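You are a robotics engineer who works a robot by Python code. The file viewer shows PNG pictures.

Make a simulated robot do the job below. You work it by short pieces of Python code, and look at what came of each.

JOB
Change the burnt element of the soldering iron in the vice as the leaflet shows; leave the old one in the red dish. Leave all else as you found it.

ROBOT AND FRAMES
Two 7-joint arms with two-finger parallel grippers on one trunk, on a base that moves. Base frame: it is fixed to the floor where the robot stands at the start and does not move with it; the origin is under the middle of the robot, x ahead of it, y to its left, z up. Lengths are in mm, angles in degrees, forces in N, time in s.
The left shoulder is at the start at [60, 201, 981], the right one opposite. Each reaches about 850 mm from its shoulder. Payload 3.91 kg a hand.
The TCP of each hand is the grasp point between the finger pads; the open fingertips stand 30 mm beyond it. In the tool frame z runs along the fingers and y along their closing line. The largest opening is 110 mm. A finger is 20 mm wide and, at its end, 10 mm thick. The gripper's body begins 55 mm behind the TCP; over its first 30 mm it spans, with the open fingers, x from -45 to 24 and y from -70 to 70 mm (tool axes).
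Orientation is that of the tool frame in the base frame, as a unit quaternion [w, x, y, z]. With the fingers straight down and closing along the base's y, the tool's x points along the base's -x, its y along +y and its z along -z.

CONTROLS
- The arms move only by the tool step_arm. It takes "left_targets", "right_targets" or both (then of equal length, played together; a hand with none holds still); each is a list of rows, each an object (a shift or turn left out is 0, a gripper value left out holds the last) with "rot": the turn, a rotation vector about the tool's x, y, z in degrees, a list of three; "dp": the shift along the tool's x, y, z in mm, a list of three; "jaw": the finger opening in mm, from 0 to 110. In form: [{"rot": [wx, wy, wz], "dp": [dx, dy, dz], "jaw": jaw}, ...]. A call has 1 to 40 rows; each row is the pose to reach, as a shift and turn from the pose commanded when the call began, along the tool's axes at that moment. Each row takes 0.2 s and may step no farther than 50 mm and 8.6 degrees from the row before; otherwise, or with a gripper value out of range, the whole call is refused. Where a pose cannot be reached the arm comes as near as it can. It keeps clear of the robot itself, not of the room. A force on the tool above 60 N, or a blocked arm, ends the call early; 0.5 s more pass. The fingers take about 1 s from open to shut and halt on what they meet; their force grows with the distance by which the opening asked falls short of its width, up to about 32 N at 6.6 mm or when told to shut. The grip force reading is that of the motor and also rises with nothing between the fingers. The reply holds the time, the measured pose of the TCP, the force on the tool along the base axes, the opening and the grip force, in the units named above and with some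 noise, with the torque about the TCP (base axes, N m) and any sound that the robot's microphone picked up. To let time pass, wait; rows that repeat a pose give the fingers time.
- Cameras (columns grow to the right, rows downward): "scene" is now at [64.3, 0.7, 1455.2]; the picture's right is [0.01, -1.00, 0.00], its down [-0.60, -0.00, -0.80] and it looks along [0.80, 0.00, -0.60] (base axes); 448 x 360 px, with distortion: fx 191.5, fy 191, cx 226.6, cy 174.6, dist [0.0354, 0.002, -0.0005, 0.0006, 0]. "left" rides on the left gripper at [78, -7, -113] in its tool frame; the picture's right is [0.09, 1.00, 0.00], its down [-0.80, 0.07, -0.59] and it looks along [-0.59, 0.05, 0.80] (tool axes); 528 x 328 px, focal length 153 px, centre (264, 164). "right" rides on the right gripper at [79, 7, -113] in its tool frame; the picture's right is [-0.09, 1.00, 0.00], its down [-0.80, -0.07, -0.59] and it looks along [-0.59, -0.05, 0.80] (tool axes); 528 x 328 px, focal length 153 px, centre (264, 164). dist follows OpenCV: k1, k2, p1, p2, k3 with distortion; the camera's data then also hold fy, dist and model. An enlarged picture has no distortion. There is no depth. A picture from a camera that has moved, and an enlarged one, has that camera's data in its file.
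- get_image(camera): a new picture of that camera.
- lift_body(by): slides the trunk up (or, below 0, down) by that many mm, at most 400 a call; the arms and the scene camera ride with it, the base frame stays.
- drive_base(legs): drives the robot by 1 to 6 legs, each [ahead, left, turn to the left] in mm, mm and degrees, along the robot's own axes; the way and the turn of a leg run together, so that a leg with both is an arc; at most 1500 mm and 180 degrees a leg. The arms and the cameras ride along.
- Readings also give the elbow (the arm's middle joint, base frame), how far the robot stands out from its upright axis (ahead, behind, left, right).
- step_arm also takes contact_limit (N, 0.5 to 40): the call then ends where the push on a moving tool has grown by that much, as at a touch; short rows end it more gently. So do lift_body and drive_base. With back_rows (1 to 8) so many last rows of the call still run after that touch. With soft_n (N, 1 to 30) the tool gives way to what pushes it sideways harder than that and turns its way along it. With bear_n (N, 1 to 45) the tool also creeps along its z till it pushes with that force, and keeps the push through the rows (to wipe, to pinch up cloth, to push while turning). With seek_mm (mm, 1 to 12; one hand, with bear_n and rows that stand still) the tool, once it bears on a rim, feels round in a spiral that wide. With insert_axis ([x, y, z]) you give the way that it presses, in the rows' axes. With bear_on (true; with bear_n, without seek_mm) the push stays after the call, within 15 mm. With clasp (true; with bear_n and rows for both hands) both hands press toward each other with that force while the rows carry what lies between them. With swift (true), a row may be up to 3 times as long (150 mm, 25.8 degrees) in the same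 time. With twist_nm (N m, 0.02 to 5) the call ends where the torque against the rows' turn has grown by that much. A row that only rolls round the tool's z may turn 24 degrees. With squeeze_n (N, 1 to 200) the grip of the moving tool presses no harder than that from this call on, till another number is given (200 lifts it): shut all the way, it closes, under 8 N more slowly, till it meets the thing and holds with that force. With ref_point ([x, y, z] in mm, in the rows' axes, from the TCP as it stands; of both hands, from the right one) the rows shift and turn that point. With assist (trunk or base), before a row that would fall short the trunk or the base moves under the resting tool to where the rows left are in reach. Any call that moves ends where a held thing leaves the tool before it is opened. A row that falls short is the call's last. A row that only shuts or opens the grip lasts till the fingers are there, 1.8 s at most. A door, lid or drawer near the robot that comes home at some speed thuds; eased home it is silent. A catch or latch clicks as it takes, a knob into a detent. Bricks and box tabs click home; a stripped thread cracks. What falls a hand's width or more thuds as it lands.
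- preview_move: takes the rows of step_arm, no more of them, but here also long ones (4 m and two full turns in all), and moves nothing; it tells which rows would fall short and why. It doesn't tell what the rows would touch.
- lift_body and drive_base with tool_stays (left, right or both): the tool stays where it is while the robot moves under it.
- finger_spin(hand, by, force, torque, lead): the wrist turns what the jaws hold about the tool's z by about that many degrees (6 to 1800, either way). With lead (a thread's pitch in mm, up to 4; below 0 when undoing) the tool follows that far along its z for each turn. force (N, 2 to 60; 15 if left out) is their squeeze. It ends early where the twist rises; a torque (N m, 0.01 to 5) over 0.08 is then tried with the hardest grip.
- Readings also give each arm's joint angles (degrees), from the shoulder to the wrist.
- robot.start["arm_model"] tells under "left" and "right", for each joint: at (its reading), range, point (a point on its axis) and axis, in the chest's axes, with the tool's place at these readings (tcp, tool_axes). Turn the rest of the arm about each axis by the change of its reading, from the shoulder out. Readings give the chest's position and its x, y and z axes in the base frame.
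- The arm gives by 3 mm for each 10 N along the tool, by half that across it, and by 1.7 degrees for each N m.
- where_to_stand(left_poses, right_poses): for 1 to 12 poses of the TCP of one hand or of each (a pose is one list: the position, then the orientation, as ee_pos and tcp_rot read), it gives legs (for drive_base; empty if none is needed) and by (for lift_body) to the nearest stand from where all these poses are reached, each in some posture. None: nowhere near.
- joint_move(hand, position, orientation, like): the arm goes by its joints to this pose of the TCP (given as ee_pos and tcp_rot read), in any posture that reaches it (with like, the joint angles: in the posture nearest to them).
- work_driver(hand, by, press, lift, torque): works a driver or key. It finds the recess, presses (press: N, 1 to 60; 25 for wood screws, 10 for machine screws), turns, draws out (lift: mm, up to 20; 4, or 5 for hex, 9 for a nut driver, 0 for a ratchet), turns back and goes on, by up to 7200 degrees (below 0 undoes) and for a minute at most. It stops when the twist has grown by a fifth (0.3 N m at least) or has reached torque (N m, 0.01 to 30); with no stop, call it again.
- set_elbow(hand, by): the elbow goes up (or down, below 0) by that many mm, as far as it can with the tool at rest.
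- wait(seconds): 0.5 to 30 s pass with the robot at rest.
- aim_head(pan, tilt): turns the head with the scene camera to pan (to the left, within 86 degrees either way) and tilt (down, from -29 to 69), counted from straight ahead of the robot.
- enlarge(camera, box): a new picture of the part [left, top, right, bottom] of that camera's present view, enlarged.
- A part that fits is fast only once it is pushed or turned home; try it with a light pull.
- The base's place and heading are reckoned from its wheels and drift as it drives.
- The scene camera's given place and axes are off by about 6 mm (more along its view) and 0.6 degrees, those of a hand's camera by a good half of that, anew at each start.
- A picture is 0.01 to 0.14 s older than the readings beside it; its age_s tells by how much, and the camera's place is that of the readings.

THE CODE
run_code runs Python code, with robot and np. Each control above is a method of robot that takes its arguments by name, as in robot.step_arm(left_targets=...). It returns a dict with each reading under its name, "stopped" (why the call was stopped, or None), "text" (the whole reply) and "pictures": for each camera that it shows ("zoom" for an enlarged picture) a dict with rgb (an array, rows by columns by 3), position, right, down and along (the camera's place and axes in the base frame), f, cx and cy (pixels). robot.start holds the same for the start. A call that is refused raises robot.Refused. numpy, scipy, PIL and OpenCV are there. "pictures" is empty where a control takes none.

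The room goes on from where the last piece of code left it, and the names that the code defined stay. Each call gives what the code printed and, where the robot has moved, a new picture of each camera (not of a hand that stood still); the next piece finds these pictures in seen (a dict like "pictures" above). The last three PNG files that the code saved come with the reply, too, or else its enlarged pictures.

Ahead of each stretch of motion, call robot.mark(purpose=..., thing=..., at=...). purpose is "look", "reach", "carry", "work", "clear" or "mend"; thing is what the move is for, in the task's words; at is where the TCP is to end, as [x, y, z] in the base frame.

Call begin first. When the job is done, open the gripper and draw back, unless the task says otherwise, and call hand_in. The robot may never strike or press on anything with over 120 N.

Request:
begin()

```text
The code runs in /workdir/runs/start0.
clock: 0.0
left_ee_pos: [473.0, 232.4, 1152.6]
left_tcp_rot: [0.0, 0.0, 1.0, 0.0]
left_wrist_force: [0.6, -0.2, -0.4]
left_moment: [0.0, -0.03, 0.03]
left_grip_width: 109.9
left_grip_force: 0.0
left_joint angles: [-14.3, 19.8, -1.0, 61.5, -19.7, 102.7, 9.6]
left_elbow: [169.3, 283.3, 1288.4]
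right_ee_pos: [420.6, -146.5, 1083.6]
right_tcp_rot: [-0.001, 0.001, 1.0, 0.0]
right_wrist_force: [-0.6, 0.4, -0.5]
right_moment: [0.01, -0.01, 0.02]
right_grip_width: 109.8
right_grip_force: 0.1
right_joint angles: [-19.7, 14.6, 5.0, 85.9, -19.4, 88.3, 26.7]
right_elbow: [140.7, -286.6, 1299.4]
trunk travel left (down, up): [-425.0, 165.0]
robot x, y, heading: [-0.5, 1.0, 0.1]
stands out: [518.0, 287.0, 351.0, 360.0]
chest position: [2.1, -0.3, 982.2]
chest axes: [[1.0, 0.0, -0.0017], [0.0, 1.0, -0.0001], [0.0017, 0.0001, 1.0]]
head pan, tilt: [0.3, 36.6]
at 0 s; pictures: scene, right, left
```

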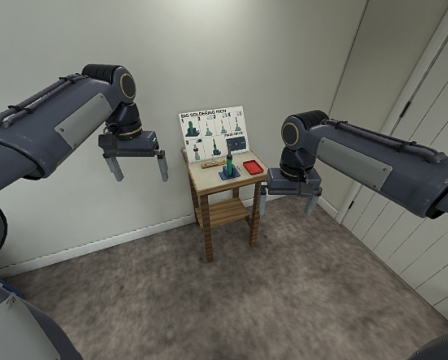

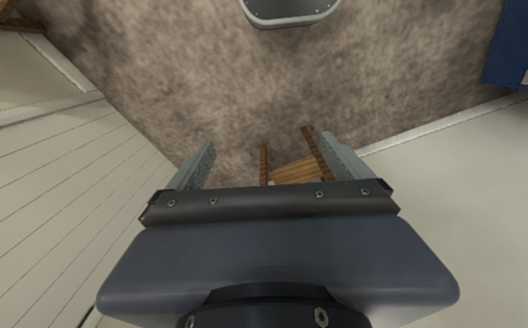

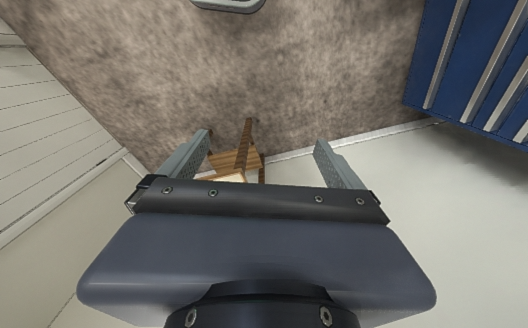

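```python
from PIL import Image
import cv2
def save(p,name,s=1):
    im=Image.fromarray(p['rgb'].astype(np.uint8))
    if s!=1: im=im.resize((int(im.width*s),int(im.height*s)),Image.LANCZOS)
    im.save(name)
r=robot.enlarge(camera='scene',box=[172,98,256,166])
print(r['text'])
z1=r['pictures']['zoom']; print({k:v for k,v in z1.items() if k!='rgb'}, z1['rgb'].shape)
save(z1,'a.png',2)
r=robot.enlarge(camera='scene',box=[185,140,275,205])
z2=r['pictures']['zoom']
save(z2,'b.png',2)
print(robot.start.keys())
print(robot.start['arm_model'])
print({k:v for k,v in robot.start['pictures']['scene'].items() if k!='rgb'})
```

```text
5.29 times; it has an f, cx and cy of its own
{'position': array([6.4300e+01, 7.0000e-01, 1.4552e+03]), 'right': array([ 5.4e-03, -1.0e+00,  1.0e-04]), 'down': array([-0.5971, -0.0033, -0.8022]), 'along': array([ 0.8022,  0.0042, -0.5971]), 'f': 1013.3, 'cx': 290.3, 'cy': 403.7, 'age_s': 0.051} (358, 448, 3)
dict_keys(['stopped', 'text', 'clock', 'left_ee_pos', 'left_tcp_rot', 'left_wrist_force', 'left_moment', 'left_grip_width', 'left_grip_force', 'left_joint angles', 'left_elbow', 'right_ee_pos', 'right_tcp_rot', 'right_wrist_force', 'right_moment', 'right_grip_width', 'right_grip_force', 'right_joint angles', 'right_elbow', 'trunk travel left (down, up)', 'robot x, y, heading', 'stands out', 'chest position', 'chest axes', 'head pan, tilt', 'pictures', 'arm_model'])
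{'left': {'at': [-14.31, 19.83, -1.02, 61.48, -19.66, 102.69, 9.65], 'range': [[-129.0, 129.0], [-84.0, 118.0], [-147.0, 147.0], [2.0, 152.0], [-164.0, 164.0], [-115.0, 115.0], [-172.0, 172.0]], 'point': [[58.6, 146.1, -150.8], [58.3, 201.3, 0.3], [91.5, 226.0, 92.9], [168.9, 283.6, 308.9], [264.9, 267.3, 331.1], [468.8, 232.7, 378.2], [469.0, 232.7, 308.2]], 'axis': [[-0.0016, 0.3428, 0.9394], [0.2477, 0.9103, -0.3317], [-0.3272, -0.2437, -0.913], [0.2314, 0.9161, -0.3274], [-0.9613, 0.1634, -0.222], [0.1675, 0.9859, 0.0006], [-0.0025, -0.0002, 1.0]], 'slides': [False, False, False, False, False, False, False], 'tcp': [469.4, 232.7, 173.2], 'tool_axes': [[-1.0, -0.0001, -0.0025], [-0.0001, 1.0, 0.0002], [0.0025, 0.0002, -1.0]]}, 'right': {'at': [-19.71, 14.64, 5.01, 85.91, -19.44, 88.27, 26.74], 'range': [[-129.0, 129.0], [-84.0, 118.0], [-147.0, 147.0], [2.0, 152.0], [-164.0, 164.0], [-115.0, 115.0], [-172.0, 172.0]], 'point': [[58.6, -146.3, -150.9], [58.3, -201.5, 0.3], [82.3, -227.1, 95.5], [138.2, -286.7, 317.5], [227.3, -241.8, 314.7], [416.7, -146.3, 308.7], [416.9, -146.3, 238.7]], 'axis': [[0.0016, 0.343, -0.9393], [-0.3378, 0.8843, 0.3224], [0.2363, -0.2518, 0.9385], [-0.4161, 0.8466, 0.332], [0.8927, 0.4498, -0.0281], [-0.45, 0.8931, -0.0008], [0.0023, 0.0002, -1.0]], 'slides': [False, False, False, False, False, False, False], 'tcp': [417.2, -146.3, 103.7], 'tool_axes': [[-1.0, -0.0001, -0.0023], [-0.0001, 1.0, 0.0002], [0.0023, 0.0002, -1.0]]}}
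{'position': array([6.4300e+01, 7.0000e-01, 1.4552e+03]), 'right': array([ 5.4e-03, -1.0e+00,  1.0e-04]), 'down': array([-0.5971, -0.0033, -0.8022]), 'along': array([ 0.8022,  0.0042, -0.5971]), 'f': 191.5, 'cx': 226.6, 'cy': 174.6, 'fy': 191.0, 'dist': array([ 0.0354,  0.002 , -0.0005,  0.0006,  0.    ]), 'model': 'radial', 'age_s': 0.051}
at 0 s; pictures: a.png, b.png
```

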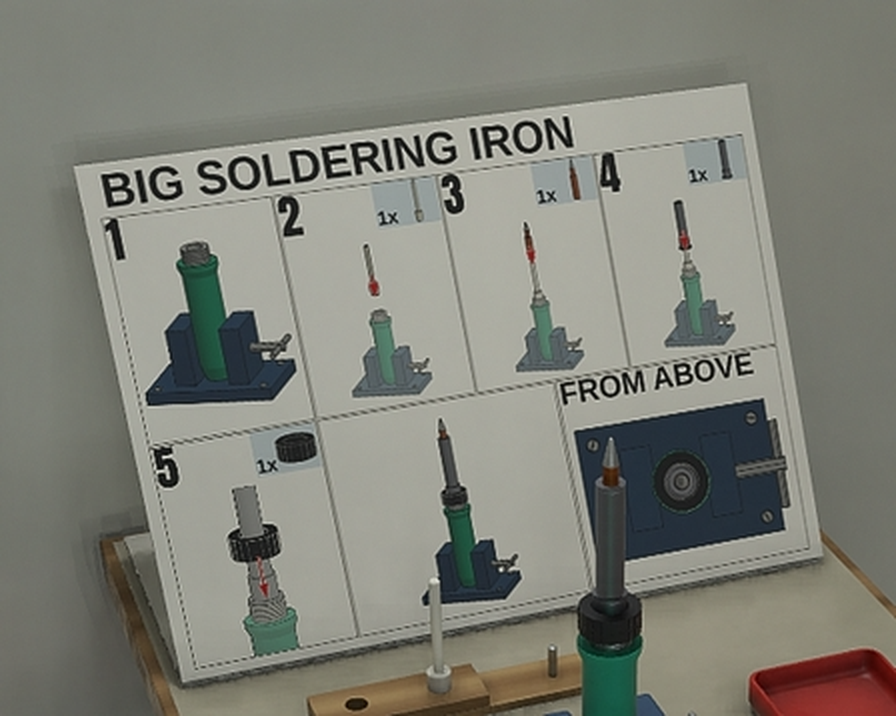

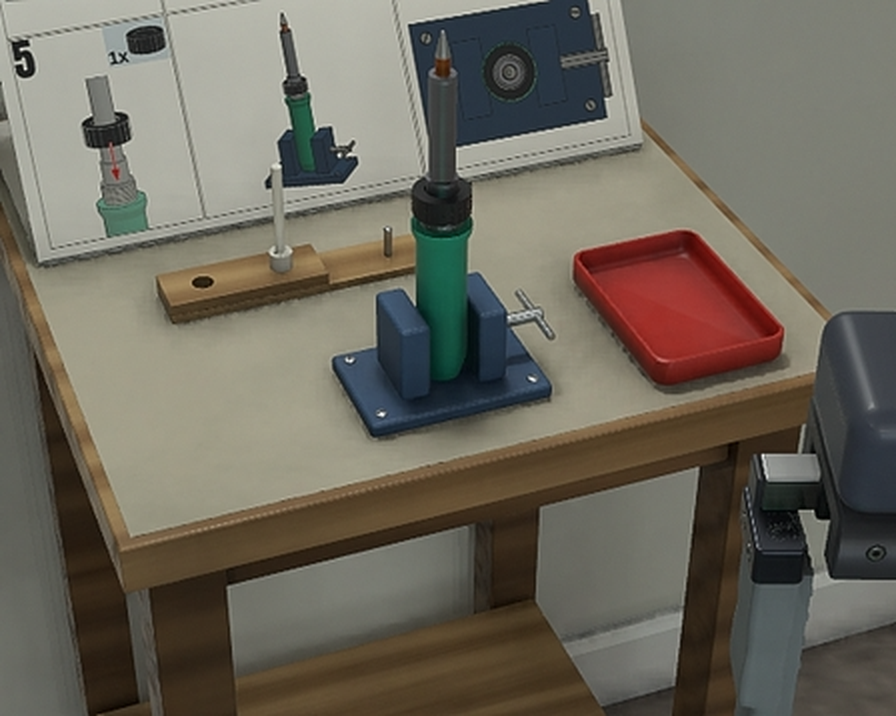

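```python
r=robot.enlarge(camera='scene',box=[170,140,290,275])
z3=r['pictures']['zoom']; print({k:v for k,v in z3.items() if k!='rgb'}, z3['rgb'].shape)
save(z3,'a.png',3)
def ray(p,u,v):
    if 'dist' in p and p['dist'] is not None and np.any(np.array(p['dist'])!=0):
        K=np.array([[p['f'],0,p['cx']],[0,p.get('fy',p['f']),p['cy']],[0,0,1.]])
        xy=cv2.undistortPoints(np.array([[[u,v]]],float),K,np.array(p['dist'],float))[0,0]
    else:
        xy=[(u-p['cx'])/p['f'],(v-p['cy'])/p['f']]
    d=np.array(p['right'])*xy[0]+np.array(p['down'])*xy[1]+np.array(p['along'])
    return np.array(p['position'],float),d/np.linalg.norm(d)
def onz(p,u,v,z):
    o,d=ray(p,u,v); return o+d*(z-o[2])/d[2]
def proj(p,X):
    d=np.array(X,float)-np.array(p['position'])
    x=d@np.array(p['right']);y=d@np.array(p['down']);z=d@np.array(p['along'])
    return np.array([p['cx']+p['f']*x/z,p['cy']+p['f']*y/z])
S0=robot.start['pictures']['scene']
print(onz(S0,210,262,0),onz(S0,254,248,0))
save(S0,'b.png',3)
```

```text
{'position': array([6.4300e+01, 7.0000e-01, 1.4552e+03]), 'right': array([ 5.4e-03, -1.0e+00,  1.0e-04]), 'down': array([-0.5971, -0.0033, -0.8022]), 'along': array([ 0.8022,  0.0042, -0.5971]), 'f': 510.6, 'cx': 215.0, 'cy': 92.2, 'age_s': 0.051} (358, 448, 3)
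[866.84801964 135.22172799   0.        ] [ 989.84974082 -223.50018677    0.        ]
at 0 s; pictures: a.png, b.png
```

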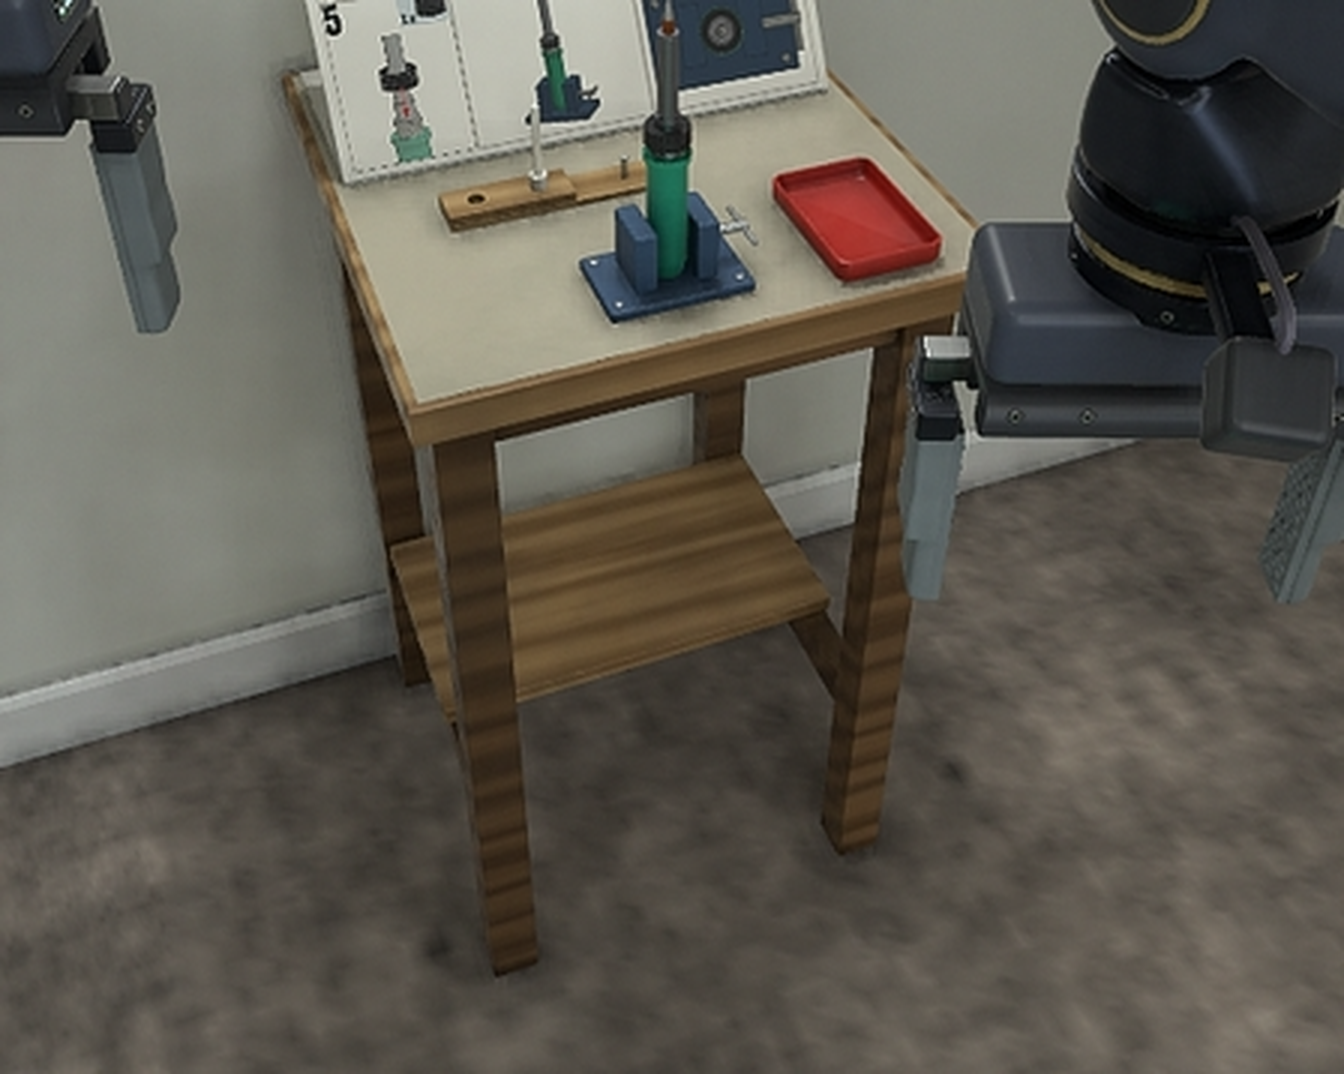

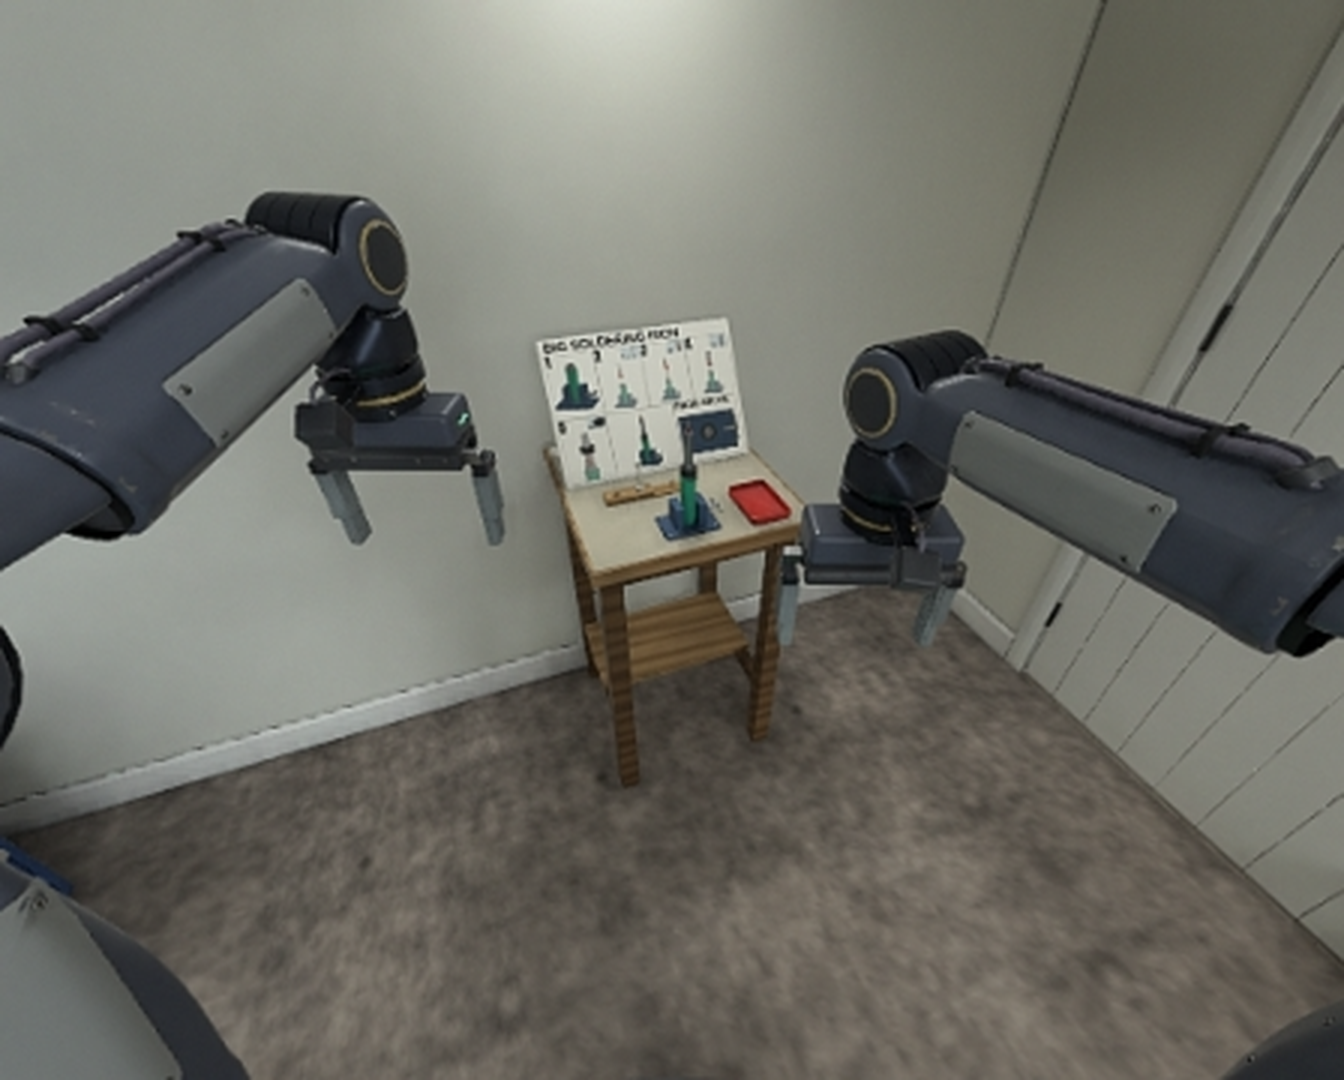

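```python
def P3(u,v,z): return onz(z3,(u+.5)/3-.5,(v+.5)/3-.5,z)
a=P3(497,976,0);b=P3(537,967,0);c=P3(840,854,0);d=P3(877,845,0);e=P3(406,686,0)
print(a,b,c,d,e)
v=d-a;print(np.degrees(np.arctan2(v[1],v[0]))+90, np.linalg.norm(v))
v=e-a;print(np.degrees(np.arctan2(v[1],v[0])), np.linalg.norm(v))
for z in (650,700,720,750,780,800):
    print(z,P3(433,446,z).round(),P3(495,433,z).round(),P3(900,335,z).round(),'| top',P3(411,412,z).round(),P3(283,73,z).round(),P3(829,72,z).round(),'iron',P3(668,272,z).round())
```

```text
[864.45347911 151.78258462   0.        ] [ 8.73934102e+02  1.12895919e+02 -2.27373675e-13] [1000.28312344 -199.52756357    0.        ] [ 1.01114026e+03 -2.39859153e+02  2.27373675e-13] [1.21655174e+03 2.87792153e+02 2.27373675e-13]
20.533099983720334 418.21078767860115
21.120698585367727 377.45434927527833
650 [929. 169. 650.] [944. 122. 650.] [1067. -207.  650.] | top [968. 190. 650.] [1512.  398.  650.] [1517. -188.  650.] iron [1154.  -13.  650.]
700 [875. 158. 700.] [889. 115. 700.] [1004. -194.  700.] | top [912. 179. 700.] [1422.  373.  700.] [1427. -176.  700.] iron [1087.  -12.  700.]
720 [854. 154. 720.] [867. 112. 720.] [ 980. -189.  720.] | top [889. 174. 720.] [1386.  363.  720.] [1391. -172.  720.] iron [1060.  -12.  720.]
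750 [821. 148. 750.] [835. 107. 750.] [ 942. -181.  750.] | top [856. 167. 750.] [1332.  348.  750.] [1337. -165.  750.] iron [1019.  -11.  750.]
780 [789. 141. 780.] [802. 103. 780.] [ 905. -173.  780.] | top [822. 160. 780.] [1278.  334.  780.] [1282. -158.  780.] iron [978. -11. 780.]
800 [768. 137. 800.] [780. 100. 800.] [ 880. -168.  800.] | top [799. 155. 800.] [1242.  324.  800.] [1246. -153.  800.] iron [951. -10. 800.]
at 0 s; pictures: none, as the robot has not moved
```

```python
def P2(u,v,z): return onz(z2,(u+.5)/2-.5,(v+.5)/2-.5,z)
th=np.radians(21)
Rt=np.array([[np.cos(th),np.sin(th),0],[-np.sin(th),np.cos(th),0],[0,0,1]])
for zt in (730,745,760):
    print('zt',zt)
    pts={'FL':(122,545,0),'edgeR':(815,378,0),'edgeR2':(828,315,0),'edgeR3':(645,122,0),'edgeL':(0,200,0),'vFL':(374,436,0),'vFR':(551,398,0),'vBL':(334,368,0),'s1':(382,413,8),'s2':(532,379,8),'s3':(349,359,8),'hole':(203,282,15),'elem':(281,267,15),'pin':(388,254,8),'dish':(680,320,3),'leafL':(38,262,0),'leafR':(642,145,0)}
    for k,(u,v,h) in pts.items(): print(k,(Rt@P2(u,v,zt+h)).round())
    c=(P2(532,379,zt+8)+P2(349,359,zt+8))/2
    print('iron',c,Rt@c)
    for nm,(u,v) in {'top':(443,30),'sleevetop':(443,72),'nuttop':(442,190),'nutbot':(442,213),'h':(442,228)}.items():
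        o,d=ray(z2,(u+.5)/2-.5,(v+.5)/2-.5); t=(c[:2]-o[:2])@d[:2]/(d[:2]@d[:2]); print(nm,(o+t*d).round())
```

```text
zt 730
FL [ 883. -155.  730.]
edgeR [ 883. -606.  730.]
edgeR2 [ 942. -650.  730.]
edgeR3 [1222. -652.  730.]
edgeL [1283. -162.  730.]
vFL [ 927. -323.  730.]
vFR [ 924. -440.  730.]
vBL [1002. -323.  730.]
s1 [ 937. -332.  738.]
s2 [ 936. -432.  738.]
s3 [ 997. -332.  738.]
hole [1105. -266.  745.]
elem [1104. -320.  745.]
pin [1104. -397.  738.]
dish [ 968. -553.  733.]
leafL [1192. -171.  730.]
leafR [1190. -634.  730.]
iron [1039.36186761  -10.11773827  738.        ] [ 966.70202253 -381.91970374  738.        ]
top [1039.  -10.  973.]
sleevetop [1039.  -10.  947.]
nuttop [1039.  -10.  870.]
nutbot [1039.  -10.  854.]
h [1039.  -11.  843.]
zt 745
FL [ 866. -152.  745.]
edgeR [ 866. -594.  745.]
edgeR2 [ 924. -637.  745.]
edgeR3 [1198. -639.  745.]
edgeL [1258. -159.  745.]
vFL [ 909. -317.  745.]
vFR [ 906. -431.  745.]
vBL [ 982. -317.  745.]
s1 [ 918. -326.  753.]
s2 [ 918. -424.  753.]
s3 [ 978. -325.  753.]
hole [1083. -261.  760.]
elem [1082. -314.  760.]
pin [1082. -389.  753.]
dish [ 949. -542.  748.]
leafL [1168. -168.  745.]
leafR [1167. -622.  745.]
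iron [1018.96877222   -9.89148886  753.        ] [ 947.74450837 -374.40024994  753.        ]
top [1019.  -10.  984.]
sleevetop [1019.  -10.  958.]
nuttop [1019.  -10.  882.]
nutbot [1019.  -10.  866.]
h [1019.  -10.  856.]
zt 760
FL [ 849. -150.  760.]
edgeR [ 849. -582.  760.]
edgeR2 [ 906. -624.  760.]
edgeR3 [1174. -626.  760.]
edgeL [1232. -156.  760.]
vFL [ 891. -311.  760.]
vFR [ 888. -423.  760.]
vBL [ 963. -310.  760.]
s1 [ 900. -319.  768.]
s2 [ 900. -415.  768.]
s3 [ 958. -319.  768.]
hole [1061. -256.  775.]
elem [1060. -308.  775.]
pin [1060. -381.  768.]
dish [ 930. -531.  763.]
leafL [1145. -165.  760.]
leafR [1144. -609.  760.]
iron [998.57567683  -9.66523946 768.        ] [ 928.78699421 -366.88079615  768.        ]
top [999. -10. 994.]
sleevetop [999. -10. 969.]
nuttop [999. -10. 894.]
nutbot [999. -10. 879.]
h [999. -10. 869.]
at 0 s; pictures: none, as the robot has not moved
```

```python
from scipy.spatial.transform import Rotation as Rot
from scipy.optimize import least_squares
AM=robot.start['arm_model']
def fk(h,q,full=False):
    m=AM[h]; R=np.eye(3); t=np.zeros(3); pts=[]
    for i in range(7):
        a=np.array(m['axis'][i]); a=a/np.linalg.norm(a); p=np.array(m['point'][i])
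        pts.append(R@p+t)
        Ri=Rot.from_rotvec(a*np.radians(q[i]-m['at'][i])).as_matrix()
        t=R@(p-Ri@p)+t; R=R@Ri
    T=np.array(m['tool_axes']).T
    if full: return R@np.array(m['tcp'])+t,R@T,pts
    return R@np.array(m['tcp'])+t,R@T
def ik(h,p,R,q0,w=0.02):
    rg=np.array(AM[h]['range'])
    q0=np.clip(q0,rg[:,0]+3.1,rg[:,1]-3.1)
    def f(q):
        pp,RR=fk(h,q)
        return np.r_[pp-p,Rot.from_matrix(RR@R.T).as_rotvec()*200,w*(q-q0)]
    s=least_squares(f,q0,bounds=(rg[:,0]+3,rg[:,1]-3),max_nfev=60)
    return s.x,np.linalg.norm(s.fun[:6])
def Rz(a): return Rot.from_euler('z',a,degrees=True).as_matrix()
def Ry(a): return Rot.from_euler('y',a,degrees=True).as_matrix()
Rdown=np.diag([-1.,1,-1])
def ori(yaw,tilt,flip=False):
    # tilt: fingers lean from straight down toward heading 'yaw'; flip: camera on the upper/far side
    R=Rz(yaw)@Ry(-tilt)@Rdown
    return R@Rz(180) if flip else R
print(ori(0,90).round(2)); print(ori(0,90,True).round(2))
for h in ('left','right'):
    p,R,pts=fk(h,AM[h]['at'],True); print(np.linalg.norm(pts[3]-pts[1]),np.linalg.norm(pts[5]-pts[3]),np.linalg.norm(p-pts[5]))
import time
t0=time.time()
for flip in (False,True):
  for tilt in (45,90):
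    for X in (480,540):
      for cz in (982,):
        p=np.array([X,0,875-cz]); ok=[]
        q00=np.array(AM['left']['at']); 
        if flip: q00=q00.copy(); q00[6]=-150
        qc,e=ik('left',p,ori(-30,tilt,flip),q00)
        for sgn in (1,-1):
            q=qc.copy(); last=None
            for k in range(0,13):
                y=-30+sgn*15*k
                q2,e=ik('left',p,ori(y,tilt,flip),q)
                if e>1: break
                q=q2; last=y
            ok.append((last,q.round().tolist()))
        print(flip,tilt,X,cz,qc.round(),ok)
print(time.time()-t0)
```

```text
[[-0.  0.  1.]
 [ 0.  1.  0.]
 [-1.  0. -0.]]
[[ 0.  0.  1.]
 [ 0. -1.  0.]
 [ 1.  0. -0.]]
337.9935058547723 311.98286811938885 205.00087804690008
338.02202590955517 312.01257987459417 205.00060975519074
False 45 480 982 [-44.  38. -24. 120.  -7. -12.  -0.] [(120, [-56.0, 94.0, -80.0, 48.0, 31.0, 112.0, 126.0]), (-180, [-17.0, 72.0, 7.0, 44.0, -4.0, 112.0, -149.0])]
False 45 540 982 [-34.  42. -18. 108. -15.  -6.   4.] [(105, [-49.0, 95.0, -79.0, 33.0, 25.0, 109.0, 117.0]), (-150, [0.0, 81.0, 52.0, 34.0, -31.0, 110.0, -115.0])]
False 90 480 982 [ -6.  59.   7. 128. -18. -85. -26.] [(90, [-59.0, 101.0, -53.0, 47.0, 152.0, -112.0, -60.0]), (-135, [-2.0, 76.0, -1.0, 54.0, -132.0, -112.0, 50.0])]
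False 90 540 982 [ -3.  59.   8. 118. -20. -74. -23.] [(75, [-45.0, 92.0, -16.0, 47.0, 108.0, -112.0, -52.0]), (-120, [-3.0, 78.0, -10.0, 48.0, -116.0, -108.0, 53.0])]
True 45 480 982 [ -47.   39.  -28.  120.  -17.  -13. -169.] [(120, [-56.0, 94.0, -80.0, 48.0, 31.0, 112.0, -54.0]), (-60, [24.0, 47.0, 49.0, 113.0, -73.0, 18.0, -169.0])]
True 45 540 982 [ -36.   42.  -20.  108.  -24.   -6. -167.] [(105, [-48.0, 94.0, -75.0, 34.0, 21.0, 109.0, -62.0]), (-45, [-6.0, 41.0, 12.0, 106.0, -49.0, 2.0, -169.0])]
True 90 480 982 [ -44.   67.  -32.  128.   -3.  -92. -169.] [(0, [-69.0, 76.0, -34.0, 122.0, 50.0, -72.0, -169.0]), (-135, [-2.0, 76.0, -1.0, 54.0, -132.0, -112.0, -130.0])]
True 90 540 982 [ -38.   66.  -31.  118.   -9.  -83. -169.] [(0, [-64.0, 78.0, -40.0, 113.0, 45.0, -65.0, -169.0]), (-120, [-6.0, 79.0, -20.0, 48.0, -107.0, -112.0, -129.0])]
11.249123334884644
at 0 s; pictures: none, as the robot has not moved
```

```python
print(onz(S0,340,223,0),onz(S0,447,320,0))
robot.mark(purpose='reach',thing='soldering iron in the vice',at=[1023,-166,1084])
r=robot.drive_base(legs=[[532,-305,21]])
print(r['text'])
```

```text
[ 1261.64407753 -1057.27995519     0.        ] [  537.83500985 -1338.40456372     0.        ]
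clock: 3.7
left_ee_pos: [924.8, 192.4, 1151.9]
left_tcp_rot: [-0.001, -0.186, 0.983, 0.0]
left_wrist_force: [-0.6, -0.1, -0.3]
left_moment: [-0.01, 0.0, 0.02]
left_grip_width: 109.9
left_grip_force: 0.0
left_joint angles: [-14.3, 19.9, -1.0, 61.4, -19.6, 102.8, 9.6]
left_elbow: [623.0, 128.5, 1290.2]
right_ee_pos: [1015.6, -179.5, 1083.0]
right_tcp_rot: [-0.001, -0.186, 0.983, -0.001]
right_wrist_force: [0.4, -0.1, 0.0]
right_moment: [0.02, 0.01, 0.01]
right_grip_width: 109.8
right_grip_force: 0.0
right_joint angles: [-19.7, 14.7, 5.0, 85.8, -19.4, 88.4, 26.7]
right_elbow: [802.9, -410.9, 1297.0]
trunk travel left (down, up): [-425.0, 165.0]
robot x, y, heading: [571.0, -193.9, 21.2]
stands out: [519.0, 287.0, 351.0, 360.0]
chest position: [571.6, -196.4, 981.6]
chest axes: [[0.9307, 0.3657, -0.0019], [-0.3657, 0.9307, -0.0001], [0.0017, 0.0008, 1.0]]
head pan, tilt: [0.3, 36.6]
at 4 s; pictures: scene, right, left
```

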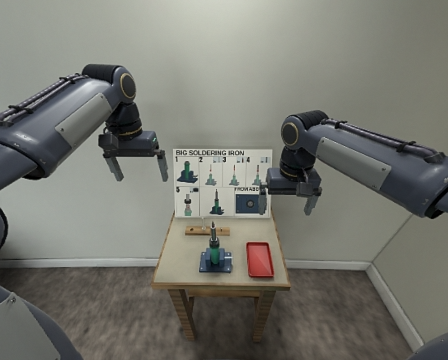

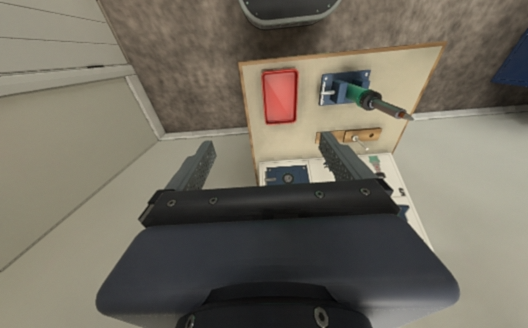

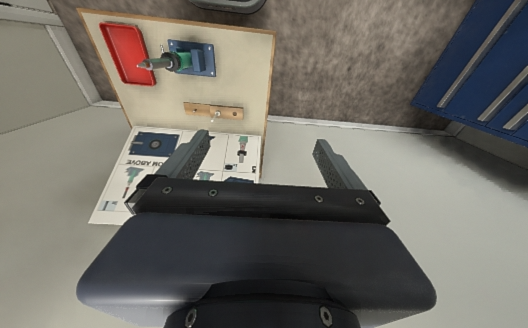

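```python
def zoom(cam,box,name=None,s=2):
    z=robot.enlarge(camera=cam,box=[int(b) for b in box])['pictures']['zoom']
    if name: save(z,name,s)
    return z
za=zoom('scene',[170,146,245,190],'a.png',3)
zb=zoom('scene',[170,178,245,238],'b.png',3)
zc=zoom('scene',[178,215,253,275],'c.png',3)
for z in (za,zb,zc): print(z['rgb'].shape,z['f'])
```

```text
(358, 448, 3) 1147.4
(358, 448, 3) 1144.6
(358, 448, 3) 1147.4
at 4 s; pictures: a.png, b.png, c.png
```

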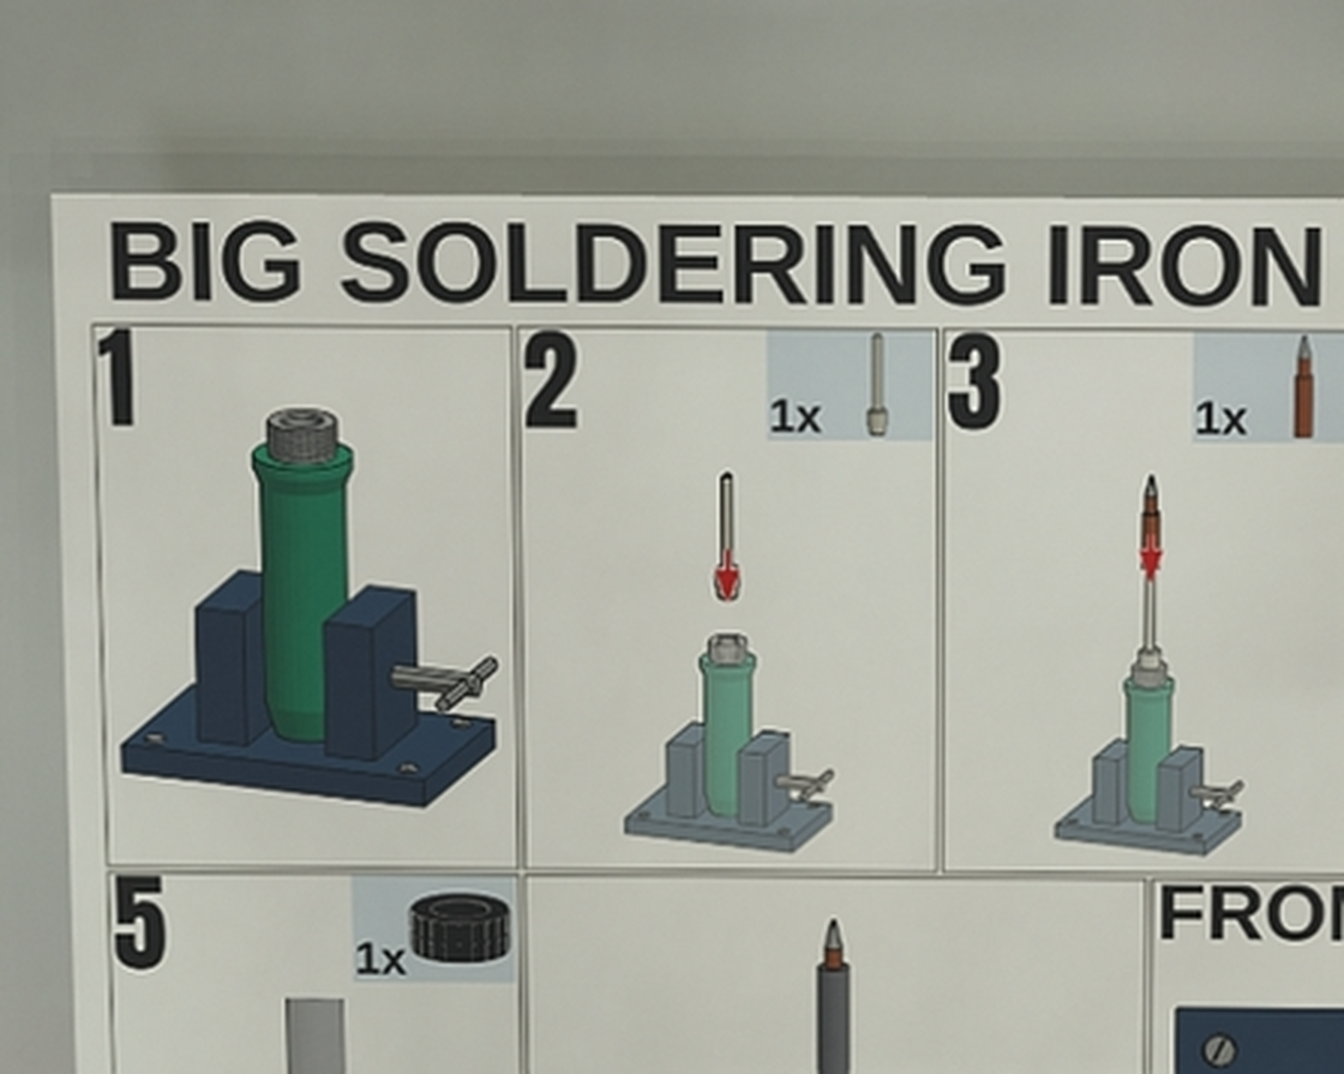

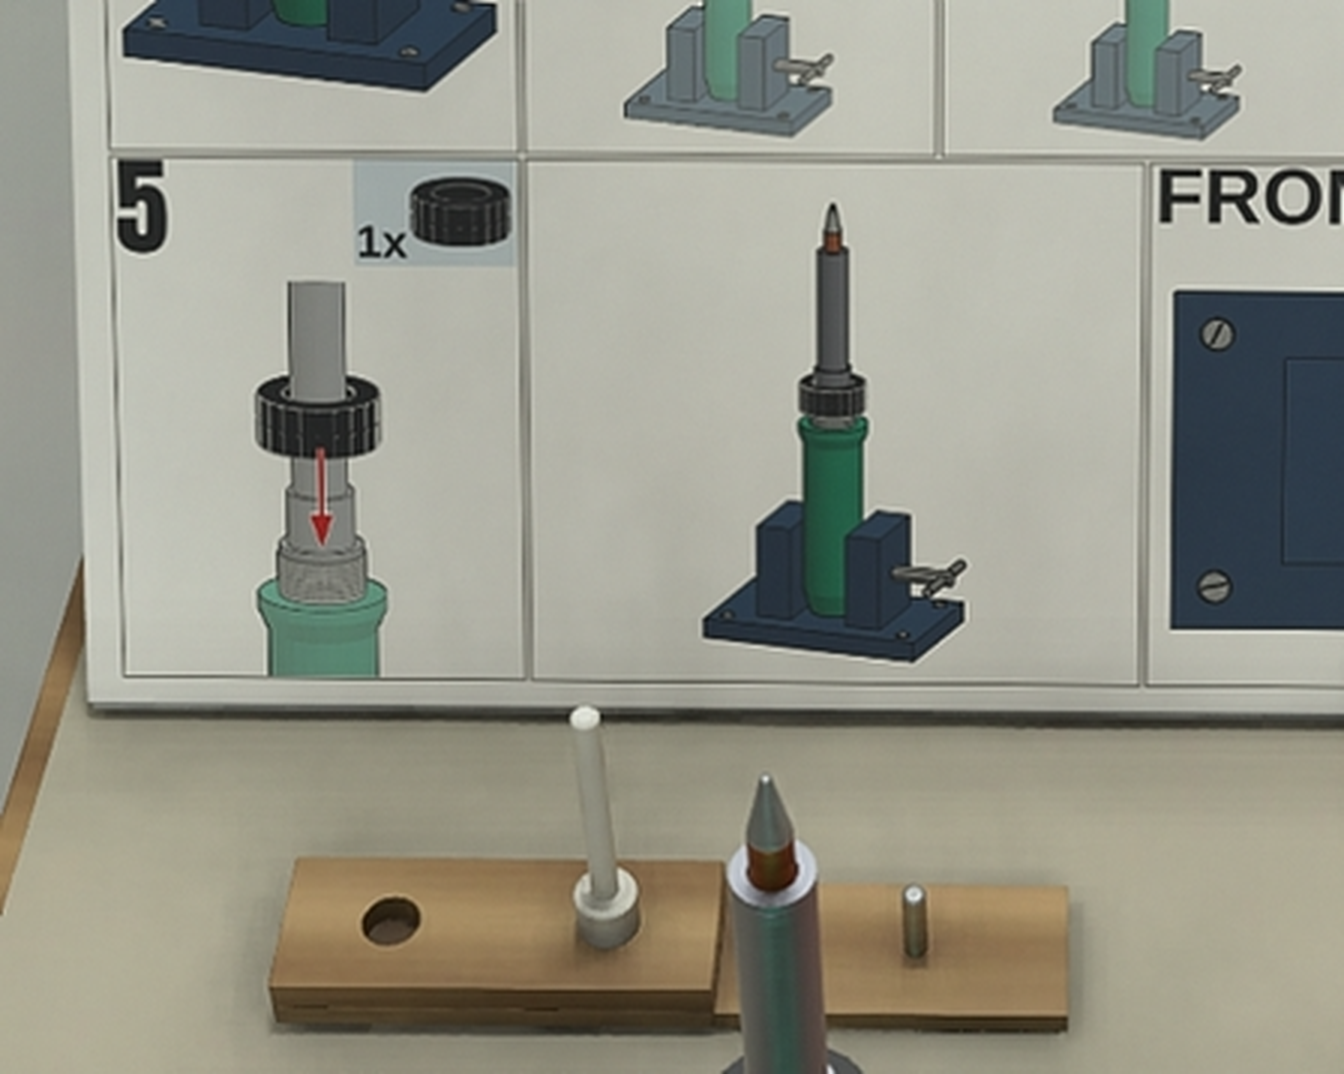

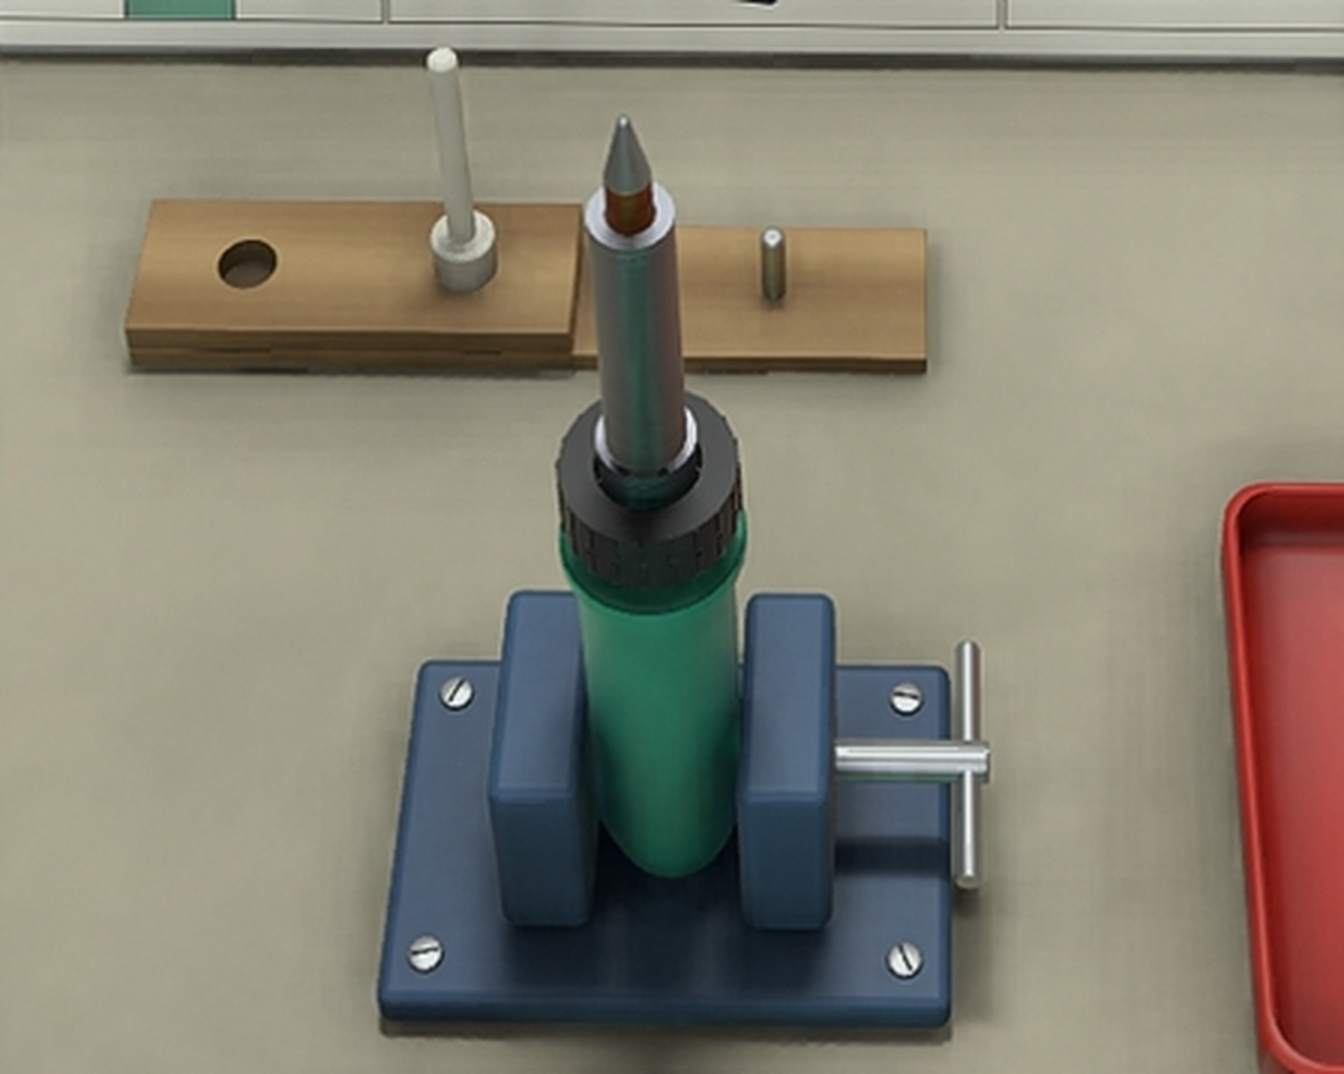

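```python
zd=zoom('scene',[212,146,287,220],'a.png',3)
zl=zoom('left',[125,30,255,130],'b.png',2.5)
zr=zoom('right',[305,62,425,160],'c.png',2.5)
for z in (zd,zl,zr): print(z['rgb'].shape,z['f'],z['position'])
```

```text
(358, 448, 3) 926.9 [ 629.2 -173.  1455.2]
(328, 528, 3) 500.5 [ 853.8  157.1 1264.2]
(328, 528, 3) 510.7 [ 940.1 -201.4 1195.5]
at 4 s; pictures: a.png, b.png, c.png
```

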